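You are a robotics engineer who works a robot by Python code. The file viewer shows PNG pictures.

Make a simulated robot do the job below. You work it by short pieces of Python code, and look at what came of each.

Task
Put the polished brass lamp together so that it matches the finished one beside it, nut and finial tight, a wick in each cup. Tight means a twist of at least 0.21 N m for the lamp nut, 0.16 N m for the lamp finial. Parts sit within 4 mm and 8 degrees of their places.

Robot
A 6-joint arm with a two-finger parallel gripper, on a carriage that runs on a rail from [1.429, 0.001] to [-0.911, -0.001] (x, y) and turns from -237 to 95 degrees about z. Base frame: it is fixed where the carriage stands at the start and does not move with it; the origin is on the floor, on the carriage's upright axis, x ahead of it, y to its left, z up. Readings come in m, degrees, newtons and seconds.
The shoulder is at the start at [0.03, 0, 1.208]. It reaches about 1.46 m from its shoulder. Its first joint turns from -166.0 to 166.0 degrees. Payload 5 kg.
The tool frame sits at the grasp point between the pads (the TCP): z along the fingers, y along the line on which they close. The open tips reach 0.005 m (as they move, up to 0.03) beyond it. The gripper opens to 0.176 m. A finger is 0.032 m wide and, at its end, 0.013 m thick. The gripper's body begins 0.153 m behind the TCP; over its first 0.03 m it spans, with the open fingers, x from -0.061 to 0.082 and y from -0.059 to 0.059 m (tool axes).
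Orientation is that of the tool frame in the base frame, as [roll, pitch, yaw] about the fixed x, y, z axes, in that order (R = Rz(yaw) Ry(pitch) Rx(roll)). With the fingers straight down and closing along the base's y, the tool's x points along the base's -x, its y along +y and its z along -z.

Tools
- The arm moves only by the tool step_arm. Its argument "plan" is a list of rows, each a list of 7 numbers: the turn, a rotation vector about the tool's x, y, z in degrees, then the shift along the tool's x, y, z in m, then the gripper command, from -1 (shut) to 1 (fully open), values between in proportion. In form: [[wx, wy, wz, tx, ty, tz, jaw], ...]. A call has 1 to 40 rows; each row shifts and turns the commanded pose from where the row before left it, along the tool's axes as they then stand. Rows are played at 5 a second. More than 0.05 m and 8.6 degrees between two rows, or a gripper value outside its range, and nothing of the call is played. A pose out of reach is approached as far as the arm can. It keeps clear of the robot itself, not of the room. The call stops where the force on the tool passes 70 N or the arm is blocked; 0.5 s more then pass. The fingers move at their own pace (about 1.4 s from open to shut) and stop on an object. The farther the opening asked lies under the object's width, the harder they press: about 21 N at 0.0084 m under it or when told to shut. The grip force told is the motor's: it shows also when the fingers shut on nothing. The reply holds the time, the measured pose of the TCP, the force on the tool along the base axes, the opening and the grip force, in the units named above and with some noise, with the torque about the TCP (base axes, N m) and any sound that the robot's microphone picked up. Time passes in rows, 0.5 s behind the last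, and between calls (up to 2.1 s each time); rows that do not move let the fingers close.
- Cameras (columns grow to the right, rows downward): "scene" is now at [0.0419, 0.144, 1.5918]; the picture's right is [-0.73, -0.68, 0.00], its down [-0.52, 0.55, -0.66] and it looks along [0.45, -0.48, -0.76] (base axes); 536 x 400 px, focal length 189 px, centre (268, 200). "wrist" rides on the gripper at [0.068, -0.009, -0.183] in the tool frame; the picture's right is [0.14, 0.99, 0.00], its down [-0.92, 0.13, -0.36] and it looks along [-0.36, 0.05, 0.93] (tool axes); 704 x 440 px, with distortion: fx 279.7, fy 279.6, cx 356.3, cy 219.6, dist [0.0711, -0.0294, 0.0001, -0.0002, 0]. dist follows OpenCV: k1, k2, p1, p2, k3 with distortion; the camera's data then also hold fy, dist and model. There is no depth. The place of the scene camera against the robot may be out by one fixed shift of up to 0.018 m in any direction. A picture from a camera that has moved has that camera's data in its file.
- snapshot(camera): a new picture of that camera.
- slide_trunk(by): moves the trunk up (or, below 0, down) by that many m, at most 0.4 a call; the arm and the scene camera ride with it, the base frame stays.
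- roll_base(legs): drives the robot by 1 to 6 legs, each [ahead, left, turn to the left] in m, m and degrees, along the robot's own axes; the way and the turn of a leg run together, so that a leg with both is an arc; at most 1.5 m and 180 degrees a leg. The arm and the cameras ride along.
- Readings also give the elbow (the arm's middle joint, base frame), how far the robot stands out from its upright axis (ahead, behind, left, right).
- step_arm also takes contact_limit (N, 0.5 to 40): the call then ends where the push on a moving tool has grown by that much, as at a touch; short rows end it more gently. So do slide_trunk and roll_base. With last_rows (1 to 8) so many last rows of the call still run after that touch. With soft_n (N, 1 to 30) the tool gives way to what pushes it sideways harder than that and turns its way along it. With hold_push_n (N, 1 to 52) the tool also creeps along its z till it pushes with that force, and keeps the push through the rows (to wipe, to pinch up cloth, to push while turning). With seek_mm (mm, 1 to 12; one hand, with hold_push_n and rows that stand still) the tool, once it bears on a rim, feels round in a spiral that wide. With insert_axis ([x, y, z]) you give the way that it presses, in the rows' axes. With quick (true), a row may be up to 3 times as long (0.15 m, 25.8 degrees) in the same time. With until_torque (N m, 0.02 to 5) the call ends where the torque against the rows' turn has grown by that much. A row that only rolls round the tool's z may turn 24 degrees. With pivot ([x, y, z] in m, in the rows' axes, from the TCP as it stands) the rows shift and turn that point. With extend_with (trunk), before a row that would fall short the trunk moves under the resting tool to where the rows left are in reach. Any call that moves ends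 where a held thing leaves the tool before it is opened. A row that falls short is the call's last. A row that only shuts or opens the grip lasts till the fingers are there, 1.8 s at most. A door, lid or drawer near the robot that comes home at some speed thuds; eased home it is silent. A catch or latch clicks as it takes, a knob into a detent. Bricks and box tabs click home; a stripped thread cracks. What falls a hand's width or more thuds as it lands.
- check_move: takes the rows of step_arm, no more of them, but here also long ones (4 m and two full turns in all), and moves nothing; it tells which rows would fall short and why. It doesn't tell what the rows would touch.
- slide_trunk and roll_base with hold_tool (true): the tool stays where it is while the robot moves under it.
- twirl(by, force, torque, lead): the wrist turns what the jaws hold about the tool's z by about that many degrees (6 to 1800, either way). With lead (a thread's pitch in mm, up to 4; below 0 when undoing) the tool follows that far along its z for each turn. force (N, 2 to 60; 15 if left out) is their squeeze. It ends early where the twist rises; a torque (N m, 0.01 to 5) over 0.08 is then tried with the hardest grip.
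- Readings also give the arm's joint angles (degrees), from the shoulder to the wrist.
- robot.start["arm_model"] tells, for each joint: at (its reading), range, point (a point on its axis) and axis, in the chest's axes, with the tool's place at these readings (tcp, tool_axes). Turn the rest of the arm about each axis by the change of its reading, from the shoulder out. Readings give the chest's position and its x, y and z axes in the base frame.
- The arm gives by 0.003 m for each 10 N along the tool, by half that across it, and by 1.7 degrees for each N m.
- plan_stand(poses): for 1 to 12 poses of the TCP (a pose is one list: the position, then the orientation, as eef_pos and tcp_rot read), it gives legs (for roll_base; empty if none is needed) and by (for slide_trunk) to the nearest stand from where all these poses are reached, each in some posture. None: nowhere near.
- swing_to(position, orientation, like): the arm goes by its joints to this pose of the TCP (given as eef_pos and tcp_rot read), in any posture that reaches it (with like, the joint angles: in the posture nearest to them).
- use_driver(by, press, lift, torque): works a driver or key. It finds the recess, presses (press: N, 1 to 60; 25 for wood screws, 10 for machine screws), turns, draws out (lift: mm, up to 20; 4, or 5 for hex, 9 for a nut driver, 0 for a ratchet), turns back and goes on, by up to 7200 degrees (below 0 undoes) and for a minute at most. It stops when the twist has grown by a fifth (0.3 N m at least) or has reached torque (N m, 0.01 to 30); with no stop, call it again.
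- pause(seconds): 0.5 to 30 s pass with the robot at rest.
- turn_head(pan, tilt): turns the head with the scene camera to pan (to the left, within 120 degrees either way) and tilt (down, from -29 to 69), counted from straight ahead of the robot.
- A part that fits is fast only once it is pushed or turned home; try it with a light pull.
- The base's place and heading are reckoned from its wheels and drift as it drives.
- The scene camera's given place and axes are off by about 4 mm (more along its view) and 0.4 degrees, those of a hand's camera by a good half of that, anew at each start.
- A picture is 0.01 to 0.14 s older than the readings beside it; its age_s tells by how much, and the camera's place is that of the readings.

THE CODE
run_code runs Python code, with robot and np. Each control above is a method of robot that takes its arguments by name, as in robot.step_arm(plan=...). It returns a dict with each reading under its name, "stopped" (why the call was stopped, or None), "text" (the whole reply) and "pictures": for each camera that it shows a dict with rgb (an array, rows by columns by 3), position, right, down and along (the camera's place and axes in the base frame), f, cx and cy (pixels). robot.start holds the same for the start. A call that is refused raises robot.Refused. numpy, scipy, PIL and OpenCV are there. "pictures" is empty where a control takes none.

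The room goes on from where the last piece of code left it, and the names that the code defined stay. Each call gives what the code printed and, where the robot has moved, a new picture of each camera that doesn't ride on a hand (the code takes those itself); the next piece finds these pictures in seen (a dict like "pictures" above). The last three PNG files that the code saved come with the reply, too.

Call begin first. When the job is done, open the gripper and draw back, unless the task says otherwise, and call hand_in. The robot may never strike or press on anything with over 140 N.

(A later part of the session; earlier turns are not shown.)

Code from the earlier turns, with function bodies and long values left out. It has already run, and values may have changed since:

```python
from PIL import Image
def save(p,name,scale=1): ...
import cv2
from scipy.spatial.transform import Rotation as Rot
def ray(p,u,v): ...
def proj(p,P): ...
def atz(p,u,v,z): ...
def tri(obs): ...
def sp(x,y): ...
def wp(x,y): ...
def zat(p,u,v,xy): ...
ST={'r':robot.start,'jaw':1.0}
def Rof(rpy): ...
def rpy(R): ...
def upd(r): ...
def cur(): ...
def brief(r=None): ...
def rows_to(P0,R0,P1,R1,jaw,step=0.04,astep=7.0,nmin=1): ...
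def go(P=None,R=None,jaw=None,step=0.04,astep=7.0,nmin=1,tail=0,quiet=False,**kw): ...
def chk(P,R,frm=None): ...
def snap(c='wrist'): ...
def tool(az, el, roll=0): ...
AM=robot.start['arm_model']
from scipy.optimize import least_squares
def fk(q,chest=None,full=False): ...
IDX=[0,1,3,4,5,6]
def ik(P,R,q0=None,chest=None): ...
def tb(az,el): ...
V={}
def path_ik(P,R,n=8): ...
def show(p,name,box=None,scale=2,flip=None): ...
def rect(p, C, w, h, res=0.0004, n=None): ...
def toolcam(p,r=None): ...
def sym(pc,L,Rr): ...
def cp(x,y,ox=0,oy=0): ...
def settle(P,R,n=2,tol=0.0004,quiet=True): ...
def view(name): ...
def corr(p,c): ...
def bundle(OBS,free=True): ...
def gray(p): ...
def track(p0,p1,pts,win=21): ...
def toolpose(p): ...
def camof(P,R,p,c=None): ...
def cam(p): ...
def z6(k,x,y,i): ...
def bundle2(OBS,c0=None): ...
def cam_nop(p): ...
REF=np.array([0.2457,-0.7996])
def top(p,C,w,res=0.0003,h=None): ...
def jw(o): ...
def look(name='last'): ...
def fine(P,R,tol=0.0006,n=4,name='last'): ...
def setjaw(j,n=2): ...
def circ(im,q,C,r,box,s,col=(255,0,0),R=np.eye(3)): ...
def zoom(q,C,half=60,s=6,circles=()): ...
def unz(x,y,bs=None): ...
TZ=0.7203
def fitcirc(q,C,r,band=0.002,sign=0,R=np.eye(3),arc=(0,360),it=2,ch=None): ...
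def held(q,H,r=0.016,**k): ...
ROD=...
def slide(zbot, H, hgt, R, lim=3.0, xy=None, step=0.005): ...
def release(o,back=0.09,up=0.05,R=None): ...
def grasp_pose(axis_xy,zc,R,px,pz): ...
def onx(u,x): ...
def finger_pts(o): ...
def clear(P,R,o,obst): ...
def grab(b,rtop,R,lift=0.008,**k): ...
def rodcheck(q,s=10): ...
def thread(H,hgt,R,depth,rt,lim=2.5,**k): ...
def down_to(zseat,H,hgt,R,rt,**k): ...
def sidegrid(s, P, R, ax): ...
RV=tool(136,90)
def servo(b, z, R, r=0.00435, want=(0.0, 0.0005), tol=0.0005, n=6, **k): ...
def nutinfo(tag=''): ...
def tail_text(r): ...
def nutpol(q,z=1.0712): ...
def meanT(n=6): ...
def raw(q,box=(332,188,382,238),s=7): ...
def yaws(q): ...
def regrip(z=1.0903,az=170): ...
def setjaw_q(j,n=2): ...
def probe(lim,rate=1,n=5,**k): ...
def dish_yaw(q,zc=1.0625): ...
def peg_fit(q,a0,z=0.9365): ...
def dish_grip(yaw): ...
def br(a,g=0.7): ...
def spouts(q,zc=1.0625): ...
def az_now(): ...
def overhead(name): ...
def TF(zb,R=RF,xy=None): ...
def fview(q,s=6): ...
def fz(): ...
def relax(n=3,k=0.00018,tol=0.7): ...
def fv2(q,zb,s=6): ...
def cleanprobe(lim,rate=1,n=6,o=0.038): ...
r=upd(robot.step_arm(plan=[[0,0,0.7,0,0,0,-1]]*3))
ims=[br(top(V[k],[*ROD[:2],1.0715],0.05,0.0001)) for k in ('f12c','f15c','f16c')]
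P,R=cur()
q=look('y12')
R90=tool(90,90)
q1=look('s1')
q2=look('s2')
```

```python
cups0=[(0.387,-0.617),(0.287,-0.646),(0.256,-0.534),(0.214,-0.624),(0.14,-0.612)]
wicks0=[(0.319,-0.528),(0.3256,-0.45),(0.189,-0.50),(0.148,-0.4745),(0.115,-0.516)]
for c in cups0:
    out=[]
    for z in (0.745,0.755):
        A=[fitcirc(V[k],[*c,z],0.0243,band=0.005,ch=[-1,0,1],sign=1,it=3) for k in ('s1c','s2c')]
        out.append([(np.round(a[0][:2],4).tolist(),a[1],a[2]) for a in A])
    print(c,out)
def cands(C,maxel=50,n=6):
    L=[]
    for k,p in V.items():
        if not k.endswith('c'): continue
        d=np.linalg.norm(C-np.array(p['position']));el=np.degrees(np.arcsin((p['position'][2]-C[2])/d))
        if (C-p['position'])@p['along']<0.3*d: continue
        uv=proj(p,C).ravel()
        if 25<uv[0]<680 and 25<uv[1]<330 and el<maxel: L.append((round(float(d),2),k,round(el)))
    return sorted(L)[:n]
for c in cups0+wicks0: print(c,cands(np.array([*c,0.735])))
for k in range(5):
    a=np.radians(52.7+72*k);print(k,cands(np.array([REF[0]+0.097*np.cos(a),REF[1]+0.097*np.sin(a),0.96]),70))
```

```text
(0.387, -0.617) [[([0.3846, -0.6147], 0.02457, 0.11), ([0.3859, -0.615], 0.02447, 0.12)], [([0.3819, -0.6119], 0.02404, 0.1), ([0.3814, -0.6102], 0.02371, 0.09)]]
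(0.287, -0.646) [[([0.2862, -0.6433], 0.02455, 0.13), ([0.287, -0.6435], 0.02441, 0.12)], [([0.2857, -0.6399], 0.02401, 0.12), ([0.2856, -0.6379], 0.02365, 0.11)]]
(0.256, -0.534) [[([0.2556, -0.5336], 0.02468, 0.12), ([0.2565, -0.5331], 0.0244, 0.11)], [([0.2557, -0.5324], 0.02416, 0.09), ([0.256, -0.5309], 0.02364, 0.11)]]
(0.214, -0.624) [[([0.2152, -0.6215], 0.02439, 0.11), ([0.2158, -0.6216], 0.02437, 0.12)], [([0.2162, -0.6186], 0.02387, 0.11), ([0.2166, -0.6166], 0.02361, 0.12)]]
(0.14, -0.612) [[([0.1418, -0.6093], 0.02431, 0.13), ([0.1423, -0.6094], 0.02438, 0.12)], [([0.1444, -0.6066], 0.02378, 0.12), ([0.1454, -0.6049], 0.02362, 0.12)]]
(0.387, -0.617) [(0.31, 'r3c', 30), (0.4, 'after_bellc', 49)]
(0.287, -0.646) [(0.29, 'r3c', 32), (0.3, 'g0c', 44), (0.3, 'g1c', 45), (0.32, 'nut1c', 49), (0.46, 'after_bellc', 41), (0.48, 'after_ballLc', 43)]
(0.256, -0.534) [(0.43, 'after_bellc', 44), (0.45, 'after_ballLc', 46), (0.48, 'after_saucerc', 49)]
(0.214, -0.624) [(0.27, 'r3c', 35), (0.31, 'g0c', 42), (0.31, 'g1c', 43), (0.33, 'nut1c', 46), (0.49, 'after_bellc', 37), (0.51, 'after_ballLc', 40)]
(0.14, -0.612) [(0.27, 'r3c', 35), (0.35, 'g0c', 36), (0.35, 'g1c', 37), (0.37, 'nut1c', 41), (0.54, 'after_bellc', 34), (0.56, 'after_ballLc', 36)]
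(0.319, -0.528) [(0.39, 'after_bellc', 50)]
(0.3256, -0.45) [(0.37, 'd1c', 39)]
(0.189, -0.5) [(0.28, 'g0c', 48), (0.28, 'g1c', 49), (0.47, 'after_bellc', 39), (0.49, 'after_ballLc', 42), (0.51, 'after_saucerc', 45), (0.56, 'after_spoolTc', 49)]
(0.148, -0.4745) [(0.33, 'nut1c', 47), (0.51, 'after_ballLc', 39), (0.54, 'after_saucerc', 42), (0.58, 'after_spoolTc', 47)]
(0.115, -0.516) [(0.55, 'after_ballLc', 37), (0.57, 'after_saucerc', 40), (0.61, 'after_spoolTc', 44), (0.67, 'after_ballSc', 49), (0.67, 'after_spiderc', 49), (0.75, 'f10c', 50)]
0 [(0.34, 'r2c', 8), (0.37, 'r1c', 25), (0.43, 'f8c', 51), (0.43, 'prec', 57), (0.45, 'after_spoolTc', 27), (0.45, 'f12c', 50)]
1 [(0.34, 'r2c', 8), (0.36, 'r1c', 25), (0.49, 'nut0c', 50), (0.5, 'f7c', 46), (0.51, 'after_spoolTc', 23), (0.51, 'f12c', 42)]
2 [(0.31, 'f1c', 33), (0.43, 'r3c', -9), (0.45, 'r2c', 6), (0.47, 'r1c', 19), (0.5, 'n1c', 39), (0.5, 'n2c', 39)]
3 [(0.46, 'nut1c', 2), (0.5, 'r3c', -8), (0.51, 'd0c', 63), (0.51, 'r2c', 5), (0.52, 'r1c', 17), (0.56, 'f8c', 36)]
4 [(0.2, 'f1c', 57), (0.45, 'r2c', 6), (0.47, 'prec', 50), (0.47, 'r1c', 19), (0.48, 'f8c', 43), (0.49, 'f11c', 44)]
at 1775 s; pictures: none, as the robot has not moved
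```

```python
cups0=[(0.3859,-0.615),(0.287,-0.6435),(0.2565,-0.5331),(0.2158,-0.6216),(0.1423,-0.6094)]
row1=[br(rect(V['r3c'],[*cups0[1],0.735],0.07,0.06,0.0002)),br(rect(V['r3c'],[*cups0[3],0.735],0.07,0.06,0.0002)),br(rect(V['d1c'],[*wicks0[1],0.735],0.07,0.06,0.0002)),br(rect(V['g0c'],[*wicks0[2],0.735],0.07,0.06,0.0002))]
def refcup(k,z=0.96):
    a=np.radians(52.7+72*k);return np.array([REF[0]+0.097*np.cos(a),REF[1]+0.097*np.sin(a),z])
row2=[br(rect(V['r2c'],refcup(0),0.07,0.06,0.0002)),br(rect(V['r2c'],refcup(1),0.07,0.06,0.0002)),br(rect(V['r1c'],refcup(0),0.07,0.06,0.0002)),br(rect(V['f1c'],refcup(4),0.07,0.06,0.0002))]
Image.fromarray(np.vstack([np.hstack(row1),np.hstack(row2)])).save('a.png')
```

```text
at 1775 s; pictures: a.png
```

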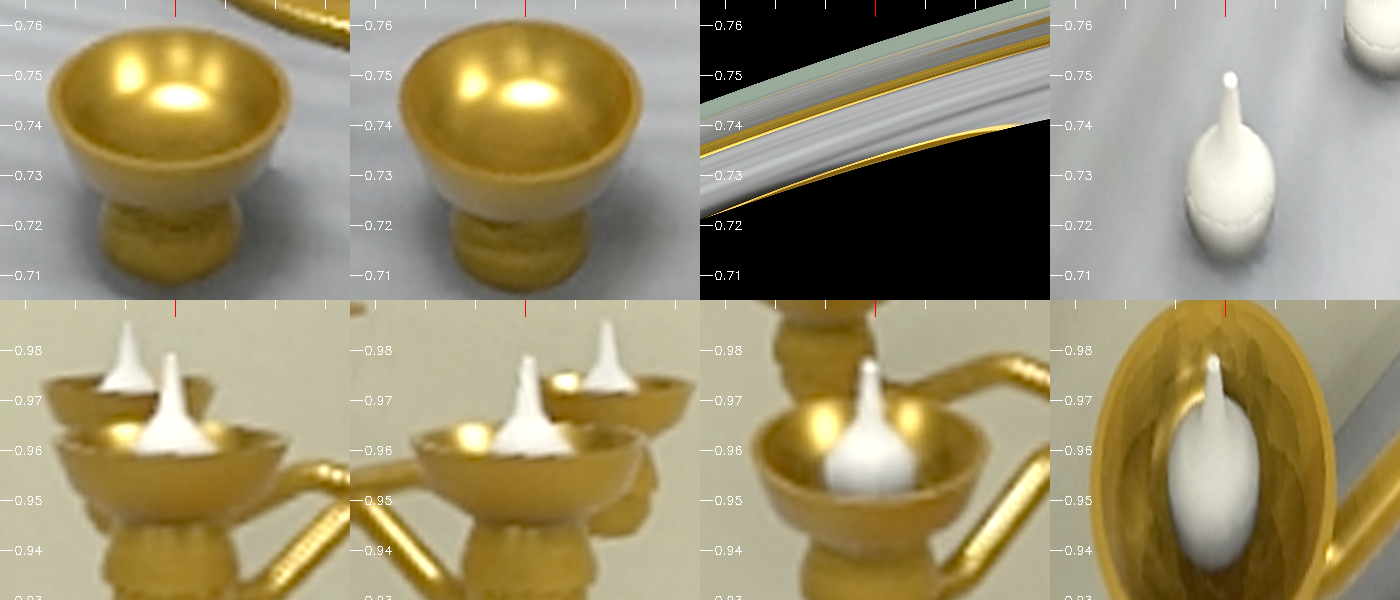

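```python
print([AM['range'][i] for i in IDX])
def lamp_pts(c,yaw,cups=True):
    P=[]
    def ring(r,z,cx=0,cy=0,n=24):
        t=np.linspace(0,2*np.pi,n,endpoint=False);P.extend(np.stack([c[0]+cx+r*np.cos(t),c[1]+cy+r*np.sin(t),0*t+z],1))
    ring(0.078,0.725,n=40);ring(0.07,0.74,n=40);ring(0.05,0.76)
    for z in np.arange(0.77,1.04,0.015): ring(0.036,z,n=16)
    ring(0.05,0.86);ring(0.05,1.045);ring(0.067,1.0625,n=40);ring(0.015,1.09,n=8);ring(0.015,1.11,n=8);ring(0.002,1.147,n=3);ring(0.008,1.13,n=6)
    for k in range(5):
        a=np.radians(yaw+72*k);u=np.array([np.cos(a),np.sin(a)])
        for rr in np.arange(0.03,0.1,0.01):
            for z in (0.915,0.935,0.96): 
                if z<0.95 or rr<0.065: P.append([c[0]+rr*u[0],c[1]+rr*u[1],z])
        ring(0.012,0.93,*(0.097*u),n=10)
        if cups is True or k in cups: ring(0.0245,0.962,*(0.097*u),n=16);P.append([c[0]+0.097*u[0],c[1]+0.097*u[1],0.98])
    return np.array(P)
def hand_clear(P,R,pts,o=0.06):
    L=(pts-P)@R
    def box(lo,hi):
        d=np.maximum(np.maximum(np.array(lo)-L,L-np.array(hi)),0);return np.linalg.norm(d,axis=1).min()
    w=o/2+0.03
    d=[box([-0.061,-0.059,-0.25],[0.061,0.059,-0.153]),box([0.03,-0.055,-0.23],[0.10,0.04,-0.153]),box([-0.022,-max(w,0.055),-0.153],[0.022,max(w,0.055),-0.06]),box([-0.018,-w,-0.06],[0.018,w,0.03])]
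    rr=np.maximum(np.hypot(L[:,0],L[:,1])-0.065,0);zz=np.maximum(np.maximum(-0.5-L[:,2],L[:,2]+0.24),0);d.append(np.hypot(rr,zz).min())
    return float(min(d))
PREF=lamp_pts(REF,52.7);PW0=lamp_pts(ROD,51,cups=[]);PW5=lamp_pts(ROD,51)
def ik2(P,R,chest=None):
    j1=np.degrees(np.arctan2(-(P[1]),P[0]-0.095));az=np.degrees(np.arctan2(R[1,0],R[0,0]))
    q6=(181-az-j1+180)%360-180
    return ik(np.array(P),R,[j1,40,0,120,0,20,np.clip(q6,-160,160)],chest)
for i,c in enumerate(cups0):
    print('cup',i,c)
    for el in (110,):
        for phi in (0,30,60,90,120,150,180):
            R=tool(phi,el);P=np.array([*c,0.7458])-R@np.array([0,0,0.015])
            cl=min(hand_clear(P-R[:,2]*s,R,np.vstack([PREF,PW0])) for s in (0,0.03,0.06))
            print('  ',phi,round(cl,3),*ik2(P,R))
```

```text
[[-164.0, 164.0], [-84.0, 118.0], [2.0, 147.0], [-164.0, 164.0], [-115.0, 115.0], [-172.0, 172.0]]
cup 0 (0.3859, -0.615)
   0 0.0 [ 58.3  57.4   0.  109.5 -36.8  29.1 156.5] 0.0
   30 0.0 [ 56.7  55.9   0.  117.3 -69.1  21.4 161.2] 0.0
   60 0.0 [ 57.9  55.1   0.  124.9  62.1 -20.   -0. ] 0.0
   90 0.0 [ 62.2  54.8   0.  130.3  22.5 -24.7   5.7] 0.0
   120 0.013 [ 68.5  54.9   0.  131.5  -6.5 -26.3  -2.1] 0.0
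   150 0.022 [ 74.1  54.9   0.  128.2 -38.8 -22.3  -5.7] 0.0
   180 0.023 [  77.    55.4    0.   121.5   94.5   19.5 -171. ] 0.0
cup 1 (0.287, -0.6435)
   0 0.0 [ 66.4  56.8   0.  112.3 -45.1  26.3 156.9] 0.0
   30 0.0 [ 65.5  55.5   0.  120.2 -83.9  20.  167.6] 0.0
   60 0.044 [ 67.7  54.9   0.  127.4  47.6 -21.5   5. ] 0.0
   90 0.058 [ 72.8  54.9   0.  131.7  13.2 -26.3   4.4] 0.0
   120 0.032 [ 79.2  54.9   0.  131.5 -14.8 -26.1  -4.8] 0.0
   150 0.024 [ 84.2  54.9   0.  127.  -50.  -21.2  -4.5] 0.0
   180 0.0 [  86.2   55.6    0.   119.8   81.2   20.2 -166.5] 0.0
cup 2 (0.2565, -0.5331)
   0 0.03 [ 65.4  55.    0.  124.9 -57.6  20.2 172. ] 0.0478
   30 0.044 [ 64.1  54.5   0.  129.2 -85.7  19.1 172. ] 0.1171
   60 0.108 [  64.8   54.     0.   133.6 -116.2   20.4  172. ] 0.1822
   90 0.134 [ 72.3  56.8   0.  145.2   9.  -41.5   9.9] 0.0
   120 0.139 [ 80.5  56.8   0.  145.  -10.5 -41.1 -11.4] 0.0
   150 0.12 [  87.6   54.     0.   133.3  113.9   20.2 -172. ] 0.1785
   180 0.102 [  88.1   54.5    0.   128.8   83.5   19.2 -172. ] 0.1116
cup 3 (0.2158, -0.6216)
   0 0.017 [ 71.3  55.8   0.  118.3 -57.7  22.5 165.4] 0.0
   30 0.041 [ 71.   54.9   0.  124.4 -93.2  19.6 172. ] 0.0385
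   60 0.053 [ 73.8  54.9   0.  132.8  34.5 -25.9  12.7] 0.0
   90 0.079 [ 79.7  55.1   0.  136.3   6.8 -31.2   3.9] 0.0
   120 0.059 [ 86.5  55.    0.  135.2 -18.1 -29.5  -9.3] 0.0
   150 0.031 [  91.6   54.5    0.   126.9  110.4   19.4 -172. ] 0.0761
   180 0.015 [  92.6   55.3    0.   122.3   79.9   20.2 -172. ] 0.0071
cup 4 (0.1423, -0.6094)
   0 0.027 [ 77.4  55.3   0.  122.1 -69.9  20.7 172. ] 0.0058
   30 0.042 [ 77.6  54.6   0.  126.8 -99.5  19.4 172. ] 0.0755
   60 0.066 [ 81.3  55.1   0.  136.1  25.7 -29.5  14.2] 0.0
   90 0.094 [ 88.   55.4   0.  138.6   1.2 -34.    0.9] 0.0
   120 0.103 [ 94.8  55.1   0.  136.6 -22.7 -30.3 -13.2] 0.0
   150 0.082 [  99.    54.5    0.   127.2  102.9   19.4 -172. ] 0.0829
   180 0.054 [  99.4   55.2    0.   122.7   73.    20.5 -172. ] 0.0129
at 1775 s; pictures: none, as the robot has not moved
```

```python
def inplane(P): return float(np.degrees(np.arctan2(-0.0008-P[1],0.0949-P[0])))
def simpath(W,pts,o=0.06,n=8,q=None,start=None):
    P0,R0=cur() if start is None else start;q=ST['r']['joint angles'] if q is None else q;mc=9
    for P,R in W:
        rv=Rot.from_matrix(R0.T@R).as_rotvec();J=[];E=0;mc=9
        for i in range(1,n+1):
            Pi=P0+(np.array(P)-P0)*i/n;Ri=R0@Rot.from_rotvec(rv*i/n).as_matrix()
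            q,e=ik(Pi,Ri,q);J.append(q);E=max(E,e);mc=min(mc,hand_clear(Pi,Ri,pts,o))
        J=np.array(J);print(np.round(P,3),'q',q[[0,1,3,4,5,6]],'minJ5',abs(J[:,5]).min(),'maxJ3',J[:,3].max(),'err',E,'clear %.3f'%mc)
        P0,R0=np.array(P),R
    return q
CZ=0.7458;HZ=0.015
def cupgrasp(c,R): return np.array([c[0],c[1],CZ])-R@np.array([0,0.0005,HZ])
R0c=tool(150,110);G0=cupgrasp(cups0[0],R0c)
A=np.array([0.31,-0.60,0.86]);ph=inplane(A);print(ph)
W=[(A+[0,0,0.04],tool(ph,90)),(A,tool(ph,110)),(G0-R0c[:,2]*0.07,R0c),(G0,R0c)]
simpath(W,np.vstack([PREF,PW0]))
```

```text
109.74705379778824
[ 0.31 -0.6   0.9 ] q [ 72.8  40.4 123.7   0.   15.8  -2.6] minJ5 6.6 maxJ3 133.1 err 0 clear 0.055
[ 0.31 -0.6   0.86] q [ 73.4  44.  137.8  -2.9 -21.8  -0.3] minJ5 2.3 maxJ3 137.8 err 0 clear 0.056
[ 0.36  -0.601  0.826] q [ 75.8  48.1 131.7 -46.3 -19.8   0.5] minJ5 19.8 maxJ3 137.5 err 0 clear 0.057
[ 0.381 -0.613  0.76 ] q [ 74.1  54.9 128.2 -38.9 -22.3  -5.6] minJ5 20.2 maxJ3 131.3 err 0 clear 0.022
at 1775 s; pictures: none, as the robot has not moved
```

```python
setjaw_q(jw(0.06),2)
for P,R in W[:3]:
    r=go(P,R,step=0.02,astep=3,tail=2)
    if r['stopped']: break
q=look('c0a')
def cupfit(q,c,z=CZ,band=0.003): return fitcirc(q,[c[0],c[1],z],0.0244,band=band,ch=[-1,0,1],sign=1,it=3)
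print(cupfit(q,cups0[0]))
show(q,'a.png',scale=1.5)
cf=cupfit(q,cups0[0])[0]
Image.fromarray(br(zoom(q,cf,50,7,[(cf,0.0244),(cf-[0,0,0.0255],0.0135)]))).save('b.png')
```

```text
pos [0.3093, -0.5998, 0.9009] rot [179.9, 0.1, 109.7] F [0.7, -0.1, -1.0] T [-0.01, 0.0, 0.0] open 0.0596 grip 0.0 J [73.8, 40.3, 0.0, 123.9, 0.6, 15.8, -3.3] stop None 
pos [0.3116, -0.5983, 0.8843] rot [179.9, 8.5, 109.7] F [-0.3, -0.2, 0.1] T [-0.03, -0.02, 0.01] open 0.0596 grip 0.0 J [73.8, 40.8, 0.0, 129.9, 23.3, 0.9, -26.0] stop None 
pos [0.3119, -0.5984, 0.883] rot [-179.9, 8.5, 110.2] F [-1.1, -0.2, -0.1] T [-0.03, -0.01, -0.03] open 0.0596 grip 0.1 J [73.6, 40.9, 0.0, 129.9, 23.4, 0.9, -26.5] stop None 
(array([ 0.3855, -0.6135,  0.7458]), 0.02437, 0.08)
at 1781 s; pictures: scene, a.png, b.png
```

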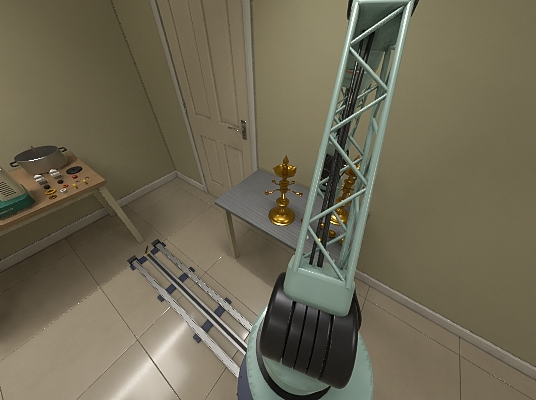

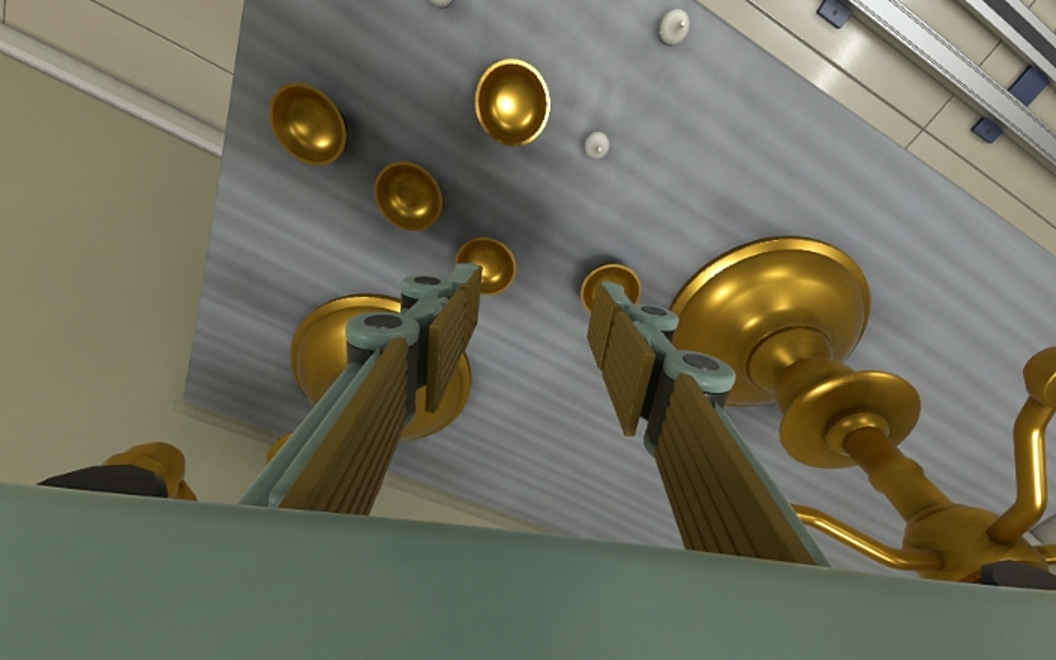

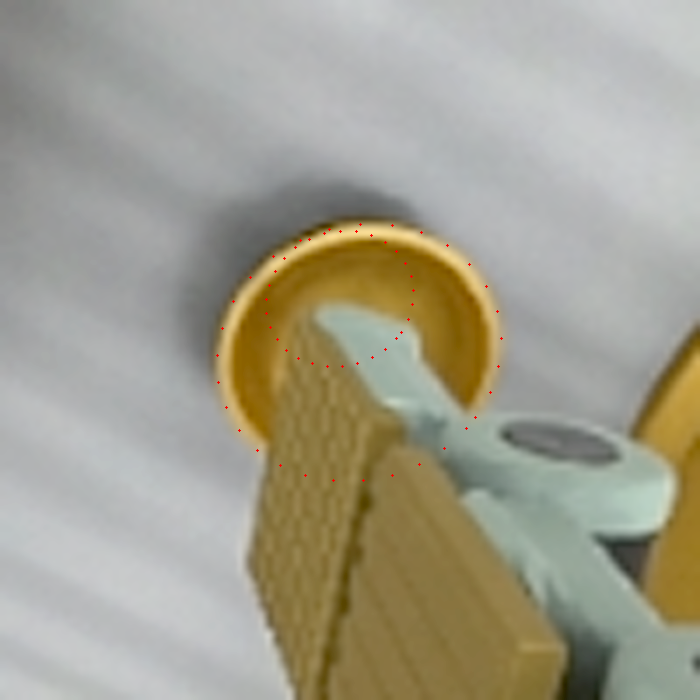

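```python
print(r['text'])
rr=chk(A,tool(ph,110))
```

```text
time_s: 1780.1
eef_pos: [0.3119, -0.5984, 0.883]
tcp_rot: [-179.9, 8.5, 110.2]
contact_force: [-1.1, -0.2, -0.1]
wrist_torque: [-0.03, -0.01, -0.03]
opening: 0.0596
grip_force: 0.1
joint angles: [73.6, 40.9, 0.0, 129.9, 23.4, 0.9, -26.5]
elbow: [0.2597, -0.4402, 1.6705]
out of reach, approached as far as the arm can: row 1 (row 1: the arm can't take that pose from this posture; short by 0.005 m and 2.0 degrees)
joints allow a turn about the tool's z of: [330.0, -200.0]
trunk travel left (down, up): [-0.175, 0.175]
robot x, y, heading: [0.0945, -0.0018, 0.7]
stands out: [1.566, 1.237, 0.339, 0.641]
chest position: [0.0949, -0.0007, 1.2081]
chest axes: [[0.9999, 0.0135, 0.0001], [-0.0135, 0.9999, 0.0], [-0.0001, 0.0, 1.0]]
head pan, tilt: [-55.0, 42.0]
every row is in reach
at 1781 s; pictures: scene
```

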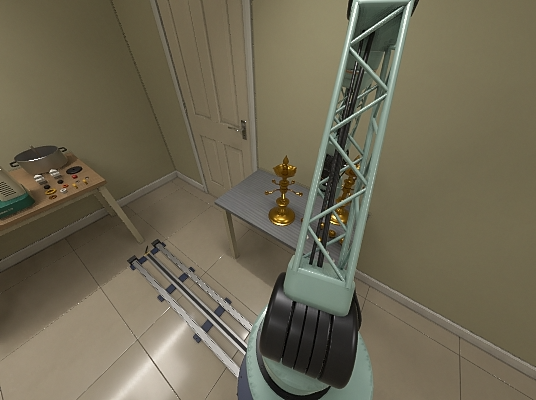

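```python
_go=go
def go(*a,**k):
    r=_go(*a,**k)
    s=[l for l in r['text'].split('\n') if 'out of reach' in l or 'sound' in l.lower() or 'heard' in l.lower()]
    if s: print('!!',s)
    r['short']=any('out of reach' in l for l in s)
    return r
P,R=cur()
r=go(P+[0,0,-0.01],tool(106.5,106.7),step=0.04,astep=8.5,tail=1)
if not r['short']:
    r=go(A,tool(ph,110),step=0.02,astep=4,tail=1)
```

```text
pos [0.3114, -0.598, 0.8732] rot [179.8, 16.6, 106.7] F [0.5, -0.4, 0.4] T [0.01, 0.01, -0.01] open 0.0596 grip 0.0 J [73.4, 42.0, 0.0, 135.7, 0.3, -14.3, 0.4] stop None 
pos [0.3105, -0.6002, 0.8591] rot [180.0, 20.1, 109.6] F [-1.4, 0.7, -0.3] T [0.05, 0.01, 0.0] open 0.0596 grip 0.0 J [74.2, 44.1, 0.0, 137.7, -2.7, -21.9, -0.3] stop None
at 1783 s; pictures: scene
```

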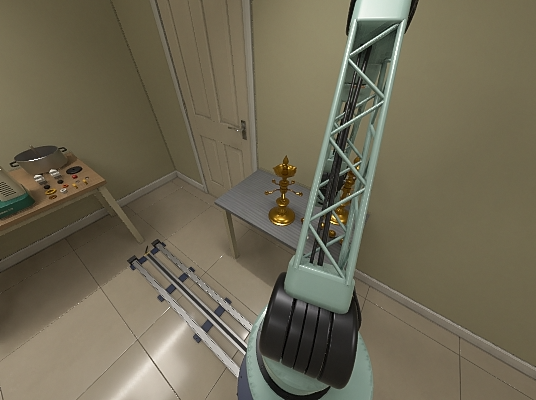

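```python
r=go(W[2][0],W[2][1],step=0.02,astep=4,tail=2)
q=look('c0b');f=cupfit(q,cups0[0]);print(f)
r=go(G0-R0c[:,2]*0.035,R0c,step=0.01,contact_limit=3,tail=2)
q=look('c0c');f2=cupfit(q,cups0[0]);print(f2)
show(q,'a.png',scale=1.5)
cf=f2[0]
Image.fromarray(br(zoom(q,cf,50,7,[(cf,0.0244),(cf-[0,0,0.0255],0.0135)]))).save('b.png')
for z in (0.744,0.745,0.746,0.747):
    print(z,[(np.round(x[0][:2],4).tolist(),x[1]) for x in [cupfit(V[k],cups0[0],z) for k in ('s1c','s2c','c0ac','c0bc','c0cc','y12c')]])
```

```text
pos [0.3602, -0.603, 0.8263] rot [-179.8, 19.6, 150.0] F [0.1, 0.3, 0.1] T [-0.04, 0.03, 0.0] open 0.0596 grip 0.1 J [76.5, 48.0, 0.0, 131.4, -46.5, -19.1, 0.9] stop None 
(array([ 0.3864, -0.6137,  0.7458]), 0.02441, 0.08)
pos [0.372, -0.6053, 0.7923] rot [179.9, 20.4, 149.7] F [-0.1, -0.3, 0.1] T [-0.04, 0.0, 0.0] open 0.0596 grip 0.0 J [75.9, 51.6, 0.0, 130.3, -42.0, -21.7, -3.1] stop None 
(array([ 0.3862, -0.614 ,  0.7458]), 0.0244, 0.07)
0.744 [([0.3849, -0.615], 0.02461), ([0.3863, -0.6154], 0.02455), ([0.3862, -0.6141], 0.0245), ([0.3875, -0.6142], 0.0246), ([0.3874, -0.6146], 0.02461), ([0.3821, -0.6133], 0.02491)]
0.745 [([0.3846, -0.6147], 0.02456), ([0.3859, -0.615], 0.02448), ([0.3858, -0.6138], 0.02442), ([0.3869, -0.6139], 0.0245), ([0.3868, -0.6143], 0.0245), ([0.3823, -0.6132], 0.02487)]
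0.746 [([0.3844, -0.6144], 0.02451), ([0.3854, -0.6145], 0.0244), ([0.3855, -0.6135], 0.02435), ([0.3863, -0.6136], 0.0244), ([0.3861, -0.614], 0.02437), ([0.3825, -0.6131], 0.02483)]
0.747 [([0.3841, -0.6141], 0.02446), ([0.385, -0.614], 0.02433), ([0.3851, -0.6131], 0.02427), ([0.3857, -0.6134], 0.02429), ([0.3854, -0.6136], 0.02425), ([0.3827, -0.6131], 0.02479)]
at 1789 s; pictures: scene, a.png, b.png
```

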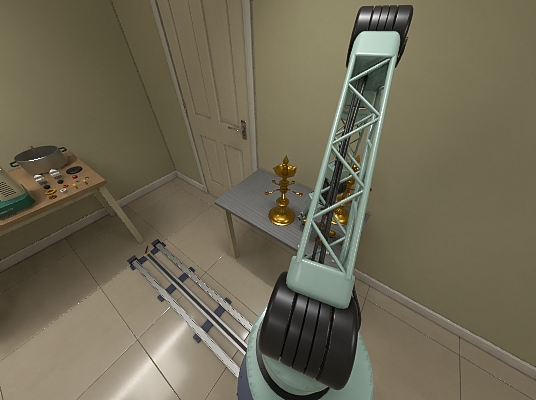

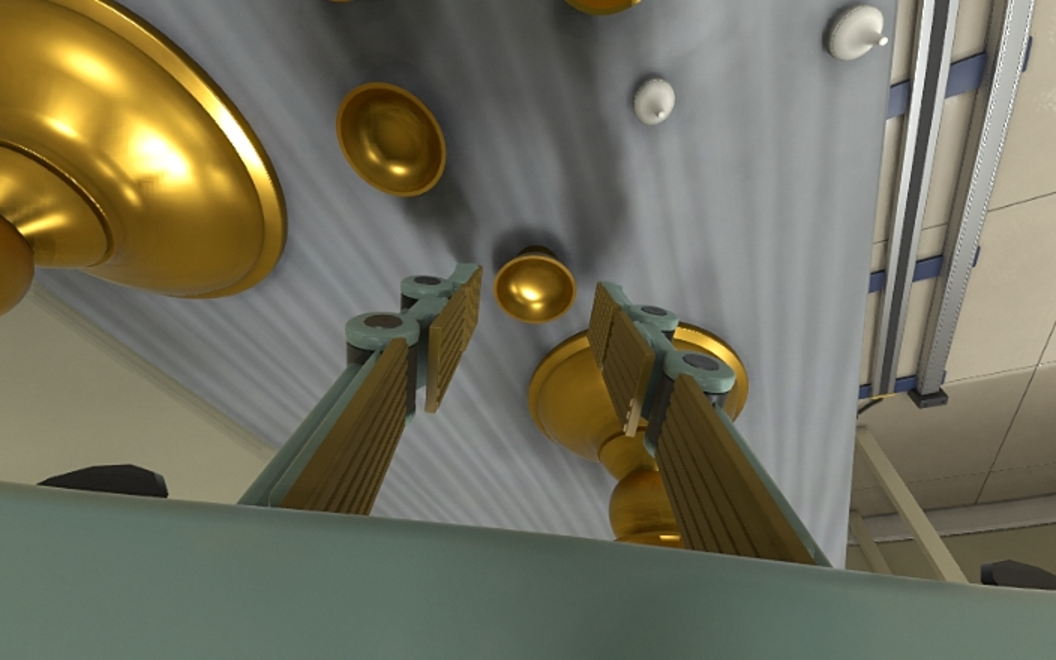

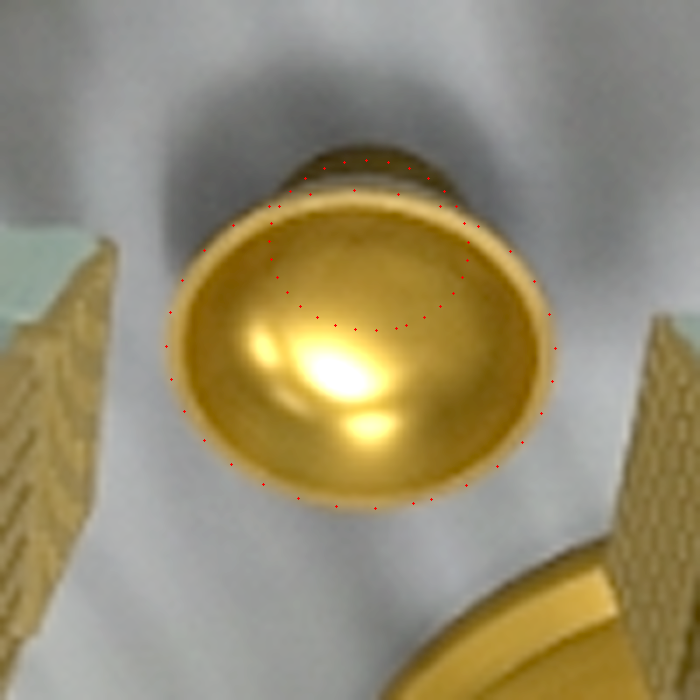

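```python
CZ=0.7475;CH=CZ-TZ
def cupfit(q,c,z=None,band=0.003,**k): return fitcirc(q,[c[0],c[1],CZ if z is None else z],0.0242,band=band,ch=[-1,0,1],sign=1,it=3,**k)
def cupfit2(q,C,band=0.002):
    # rim from its far and near arcs only (the pads hide the sides); radius fixed by least squares
    return fitcirc(q,C,0.0242,band=band,ch=[-1,0,1],sign=1,it=3)
def cupview(q,C,s=6,extra=()): return br(zoom(q,C,50,s,[(C,0.0242),(C-np.array([0,0,CH]),0.014),*extra]))
def pickcup(c,R,tag):
    q=look();c=cupfit(q,c)[0][:2]
    G=cupgrasp(c,R)
    r=go(G-R[:,2]*0.012,R,step=0.005,contact_limit=3,quiet=True)
    if r['stopped'] or r['short']: print('stop',r['stopped']);return None
    r=go(G,R,step=0.004,contact_limit=3,quiet=True)
    if r['stopped'] or r['short']: print('stop',r['stopped']);return None
    q=fine(G,R,tol=0.0008,n=3);f=cupfit(q,c);print('open',f,'H',q['R'].T@(f[0]-q['P']))
    setjaw_q(jw(0.052),1);setjaw_q(-1,3)
    q=look(tag+'g');f=cupfit(q,f[0],band=0.002);Hc=q['R'].T@(f[0]-q['P']);up=q['R'].T@np.array([0,0,1.]);print('shut',f,'H',Hc,'opening',ST['r']['opening'],ST['r']['mean force'])
    a=cupview(q,f[0])
    go(q['P']+[0,0,0.012],R,step=0.003,quiet=True)
    q=look(tag+'l');C=q['P']+q['R']@Hc;f=cupfit(q,C,C[2],band=0.002);print('lifted shift',np.round((f[0]-C)*1e3,2),f[1:],ST['r']['opening'],ST['r']['mean force'])
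    Image.fromarray(np.hstack([a,cupview(q,C)])).save('b.png')
    return Hc,up
Hc,upc=pickcup(cups0[0],R0c,'c0')
```

```text
fine err mm [-0.3  0.3  0.7] deg 0.53 tries 3
open (array([ 0.3846, -0.6126,  0.7475]), 0.02421, 0.07) H [0.0003 0.0008 0.0156]
shut (array([ 0.3852, -0.6132,  0.7475]), 0.02414, 0.1) H [0.0008 0.0005 0.0161] opening 0.0483 [0.16, 0.08, -0.02]
lifted shift [0.09 0.04 0.  ] (0.02429, 0.12) 0.0483 [0.07, -0.24, -1.37]
at 1800 s; pictures: scene, b.png
```

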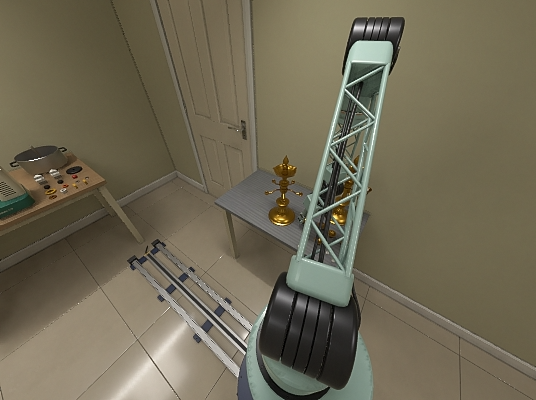

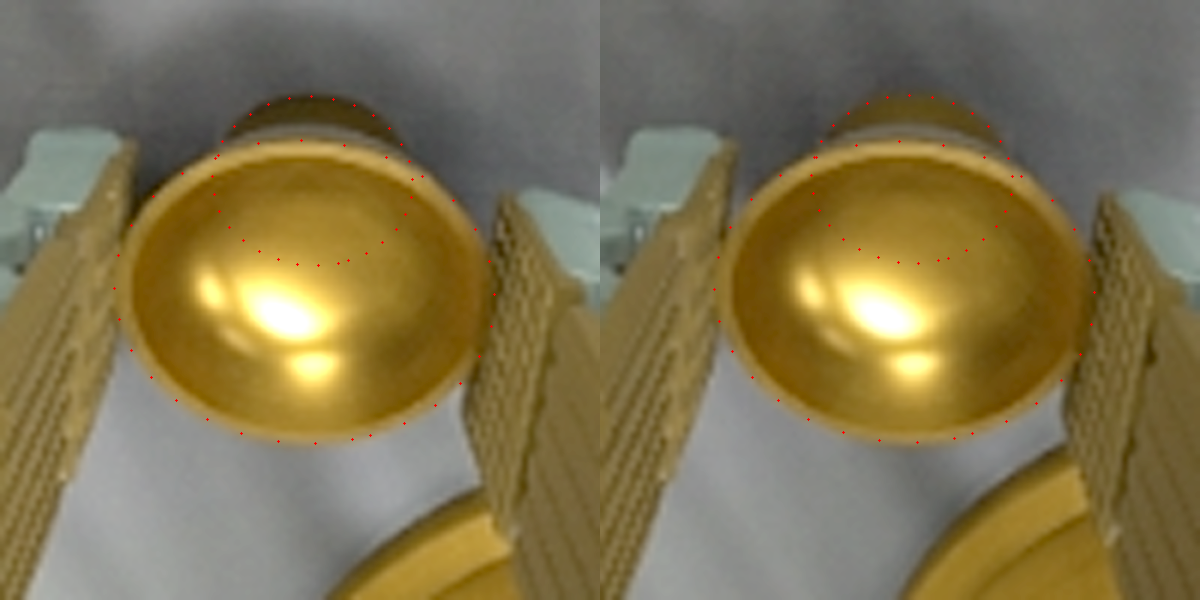

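```python
SPY=51.0;DZ=0.9365
def pegxy(k): a=np.radians(SPY+72*k);return ROD[:2]+0.0965*np.array([np.cos(a),np.sin(a)])
def TC(xy,zb,R): return np.array([xy[0],xy[1],zb])-R@(Hc-upc*CH)
Rp=tool(195,110);pg=pegxy(2);P,_=cur()
W=[(P-R0c[:,2]*0.07,R0c),(np.array([0.35,-0.61,0.92]),tool(175,110)),(np.array([0.36,-0.62,1.03]),Rp),(TC(pg,DZ+0.05,Rp),Rp),(TC(pg,DZ,Rp),Rp)]
simpath(W,np.vstack([PREF,PW0]),0.05)
```

```text
[ 0.359 -0.599  0.84 ] q [ 75.9  46.5 132.1 -48.7 -19.1   2.9] minJ5 19.1 maxJ3 132.1 err 0 clear 0.039
[ 0.35 -0.61  0.92] q [  79.4   39.9  126.  -113.2  -21.    41.1] minJ5 17.4 maxJ3 131.6 err 0 clear 0.037
[ 0.36 -0.62  1.03] q [  79.1   32.8  117.7 -144.8  -36.3   56.1] minJ5 22.4 maxJ3 125.1 err 0 clear 0.035
[ 0.432 -0.616  1.029] q [  73.    33.6  115.9 -143.8  -35.3   61.3] minJ5 35.3 maxJ3 117.5 err 0 clear 0.026
[ 0.432 -0.616  0.979] q [  73.    37.4  117.  -139.1  -31.5   55.7] minJ5 31.5 maxJ3 117.0 err 0 clear 0.012
at 1800 s; pictures: none, as the robot has not moved
```

```python
def run(W,**k):
    for P,R in W:
        r=go(P,R,**{**dict(step=0.02,astep=4,quiet=True),**k})
        if r['stopped'] or r['short']: print('HALT',r['stopped']);brief(r);return False
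    return True
def discfit(q,xy,z=None): return fitcirc(q,[xy[0],xy[1],DZ if z is None else z],0.012,band=0.003,ch=[-1,0,1],sign=1,it=3)
def pegview(q,xy,s=8):
    c=lambda z:np.array([xy[0],xy[1],z]);C=q['P']+q['R']@Hc
    return br(zoom(q,c(DZ+0.012),42,s,[(c(DZ),0.012),(c(DZ+0.009),0.0025),(C,0.0242),(C-q['R']@upc*CH,0.014)]))
if run(W[:4]):
    upd(robot.pause(seconds=0.5));q1=look('p0a');print(discfit(q1,pg))
    go(TC(pg,DZ+0.035,Rp),Rp,step=0.01,quiet=True,tail=2);q=look('p0b');print(discfit(q,pg),pg)
    C=q['P']+q['R']@Hc;f=cupfit(q,C,C[2],band=0.002);print('shift',np.round((f[0]-C)*1e3,2),f[1:])
    Image.fromarray(np.hstack([pegview(q1,pg),pegview(q,pg)])).save('b.png');show(q,'a.png',scale=1.5)
```

```text
(array([ 0.4332, -0.6146,  0.9365]), 0.0114, 0.25)
(array([ 0.4339, -0.6148,  0.9365]), 0.01324, 0.38) [ 0.4367 -0.6144]
shift [0.13 0.2  0.  ] (0.02431, 0.14)
at 1808 s; pictures: scene, b.png, a.png
```

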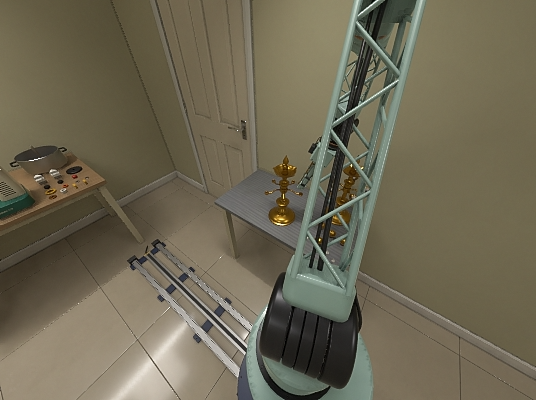

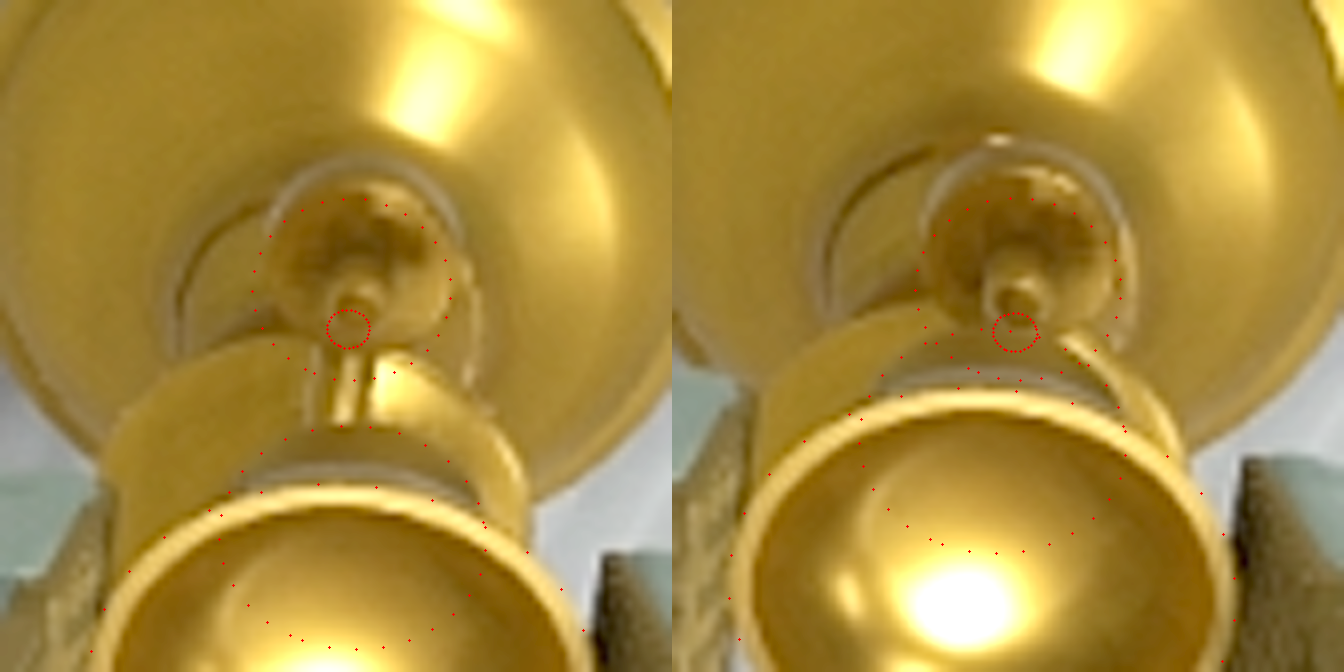

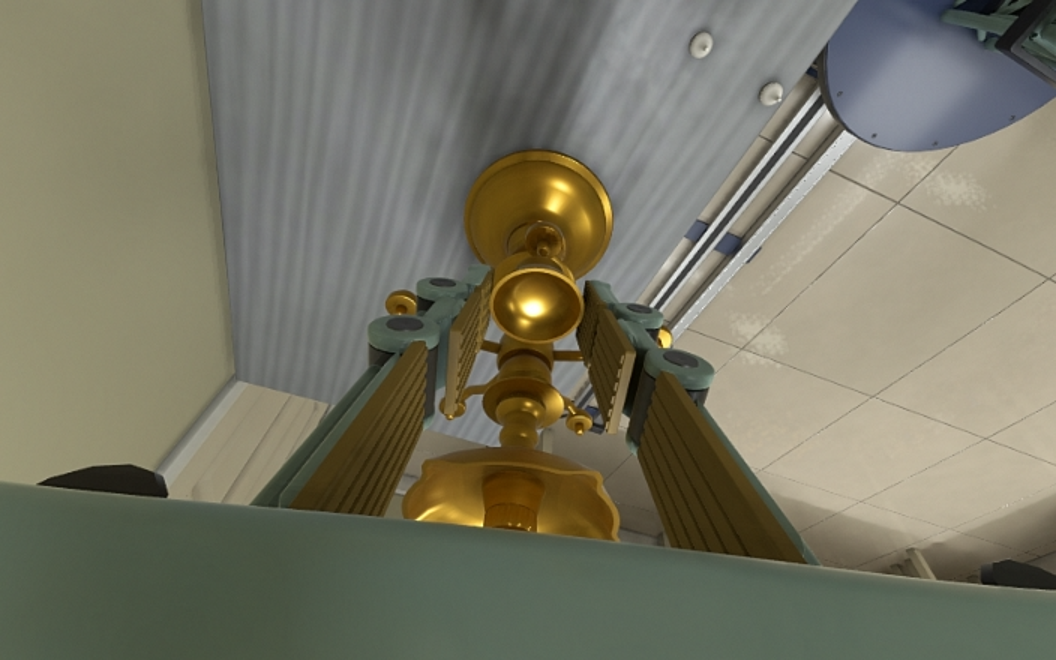

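```python
def tipview(q,X,half=14,s=12):
    im=zoom(q,X,half,s,[(X,0.0022)]);return br(im,0.8)
Xt=np.array([*pg,DZ+0.009])
ua=proj(V['p0ac'],Xt).ravel()+np.array([6,-23])/8;ub=proj(V['p0bc'],Xt).ravel()+np.array([3,-30])/8
for z in (0.940,0.942,0.944,0.946): print(z,atz(V['p0ac'],*ua,z),atz(V['p0bc'],*ub,z),[discfit(V[k],pg,z-0.009)[:2] for k in ('y11c','y12c')])
X=atz(V['p0ac'],*ua,0.9425)
ks=[k for k in ('p0ac','p0bc','y11c','y12c','s1c','f6c','f7c','f8c','f9c','f13c','f16c','n3c') if 15<proj(V[k],X).ravel()[0]<688 and 15<proj(V[k],X).ravel()[1]<424]
ims=[]
for k in ks:
    im=tipview(V[k],X);cv2.putText(im,k,(5,20),0,0.6,(255,0,0),1);ims.append(im)
while len(ims)%4: ims.append(np.zeros_like(ims[0]))
Image.fromarray(np.vstack([np.hstack(ims[i:i+4]) for i in range(0,len(ims),4)])).save('a.png')
```

```text
0.94 [ 0.4365 -0.614   0.94  ] [ 0.436  -0.6145  0.94  ] [(array([ 0.4362, -0.6138,  0.931 ]), 0.01171), (array([ 0.4342, -0.6143,  0.931 ]), 0.01199)]
0.942 [ 0.4354 -0.6143  0.942 ] [ 0.4349 -0.6149  0.942 ] [(array([ 0.4365, -0.6136,  0.933 ]), 0.01163), (array([ 0.4344, -0.6141,  0.933 ]), 0.01192)]
0.944 [ 0.4344 -0.6146  0.944 ] [ 0.4338 -0.6153  0.944 ] [(array([ 0.4368, -0.6134,  0.935 ]), 0.0116), (array([ 0.4347, -0.6139,  0.935 ]), 0.01189)]
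0.946 [ 0.4334 -0.615   0.946 ] [ 0.4327 -0.6157  0.946 ] [(array([ 0.4362, -0.615 ,  0.937 ]), 0.00992), (array([ 0.4349, -0.6137,  0.937 ]), 0.01183)]
at 1808 s; pictures: a.png
```

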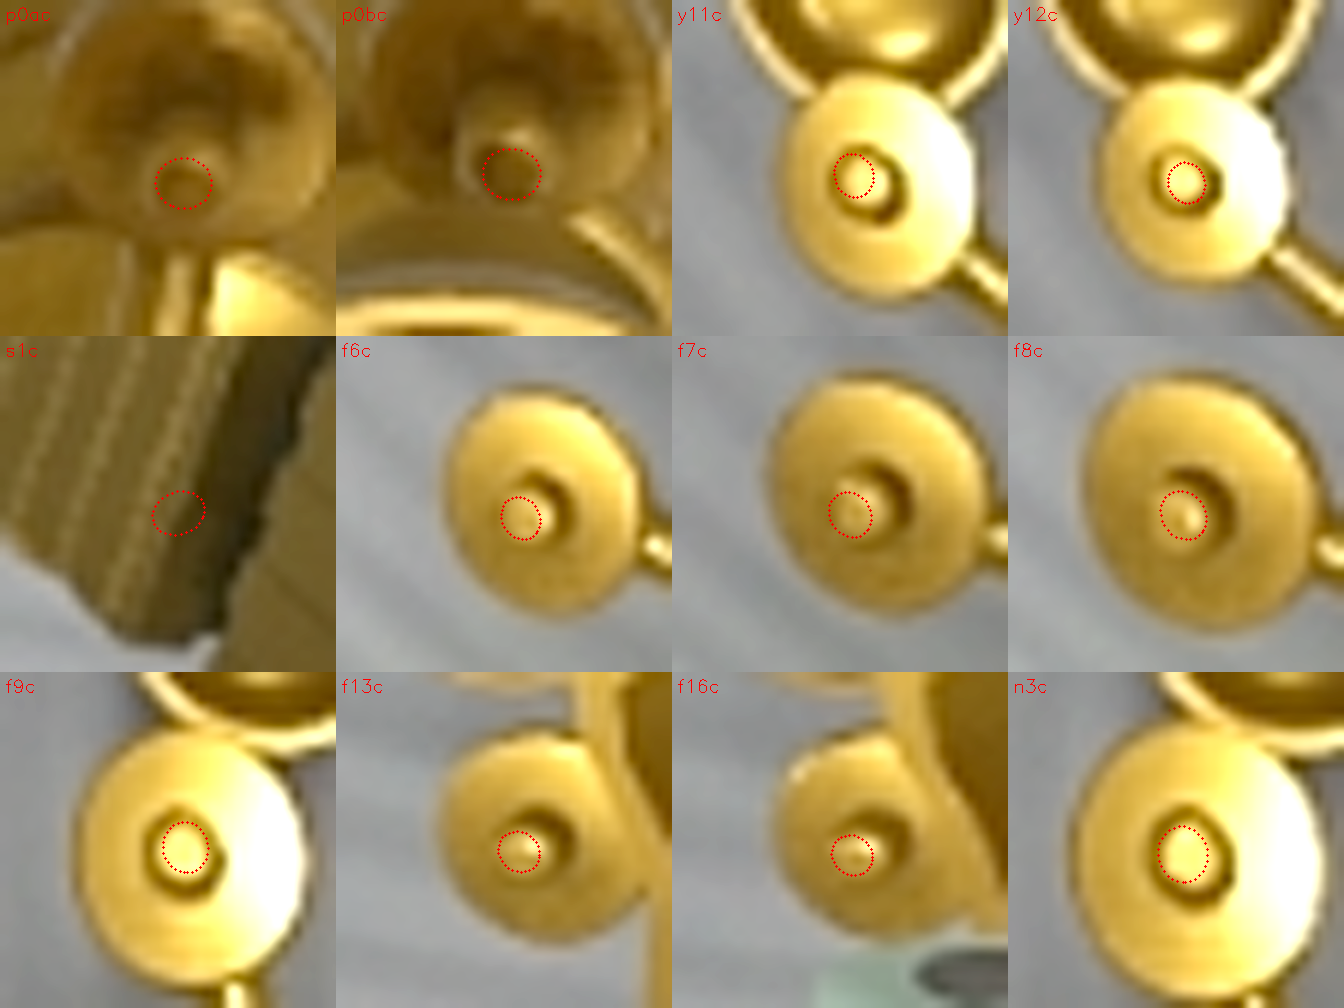

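```python
KS=['y11c','y12c']+['f%dc'%i for i in range(6,17)]
obs=[]
for k in range(5):
    for n in KS:
        q=V[n];C=np.array([*pegxy(k),0.935]);uv=proj(q,C).ravel()
        if not(25<uv[0]<680 and 25<uv[1]<320): continue
        try: f=fitcirc(q,C,0.0118,band=0.0035,ch=[-1,0,1],sign=1,it=3)
        except Exception: continue
        if f[2]<0.16 and 0.0113<f[1]<0.0123: obs.append((k,n,proj(q,f[0]).ravel(),f[1]))
print([(o[0],o[1]) for o in obs])
def res(x):
    out=[]
    for k,n,uv,r in obs:
        a=np.radians(x[2]+72*k);X=np.array([x[0]+x[3]*np.cos(a),x[1]+x[3]*np.sin(a),x[4]]);out+=list(proj(V[n],X).ravel()-uv)
    return np.array(out)
s=least_squares(res,[ROD[0],ROD[1],51,0.097,0.935],loss='soft_l1',f_scale=0.5,x_scale=[.001,.001,1,.001,.001]);print(s.x,np.std(s.fun));PF=s.x.copy()
def pegxy(k): a=np.radians(PF[2]+72*k);return PF[:2]+PF[3]*np.array([np.cos(a),np.sin(a)])
print([pegxy(k) for k in range(5)])
```

```text
[(0, 'f6c'), (0, 'f12c'), (0, 'f14c'), (0, 'f15c'), (1, 'f7c'), (1, 'f14c'), (1, 'f16c'), (2, 'y11c'), (2, 'f6c'), (2, 'f7c'), (2, 'f8c'), (2, 'f12c'), (2, 'f13c'), (2, 'f14c'), (2, 'f15c'), (2, 'f16c'), (3, 'f9c'), (3, 'f10c'), (3, 'f11c'), (4, 'y12c'), (4, 'f11c')]
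[ 0.5303 -0.5892 51.1346  0.0981  0.9311] 0.4215271770722504
[array([ 0.5918, -0.5128]), array([ 0.4767, -0.5071]), array([ 0.4356, -0.6148]), array([ 0.5254, -0.6872]), array([ 0.622 , -0.6242])]
at 1808 s; pictures: none, as the robot has not moved
```

```python
DZ=0.9345
def cz(xy,name='last'):
    q=look(name);B=q['P']+q['R']@(Hc-upc*CH);C=q['P']+q['R']@Hc;f=cupfit(q,C,C[2],band=0.002)
    print('bottom z %.4f'%B[2],'xy err',np.round((B[:2]-xy)*1e3,1),'in-hand shift',np.round((f[0]-C)[:2]*1e3,1),f[1:],'F',ST['r']['mean force'],'open',ST['r']['opening']);return q
def lowercup(xy,R,lim=2.5):
    go(TC(xy,0.950,R),R,step=0.006,quiet=True)
    fine(TC(xy,0.947,R),R,tol=0.0005,n=6)
    r=go(TC(xy,0.930,R),R,step=0.001,contact_limit=lim,quiet=True);print(r['stopped'])
    return cz(xy)
pg=np.array([0.4355,-0.6146])
q=lowercup(pg,Rp);Image.fromarray(pegview(q,pg)).save('b.png')
```

```text
fine err mm [-0.1  0.4 -0.9] deg 0.17 tries 3
!! ['heard: snap']
stopped in row 17: the force on the tool changed by as much as was asked; the commanded pose now lies on the row's line, as far along as the tool got
bottom z 0.9329 xy err [-0.   0.5] in-hand shift [0.2 0.1] (0.02444, 0.11) F [2.56, 0.05, 0.89] open 0.0483
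at 1817 s; pictures: scene, b.png
```

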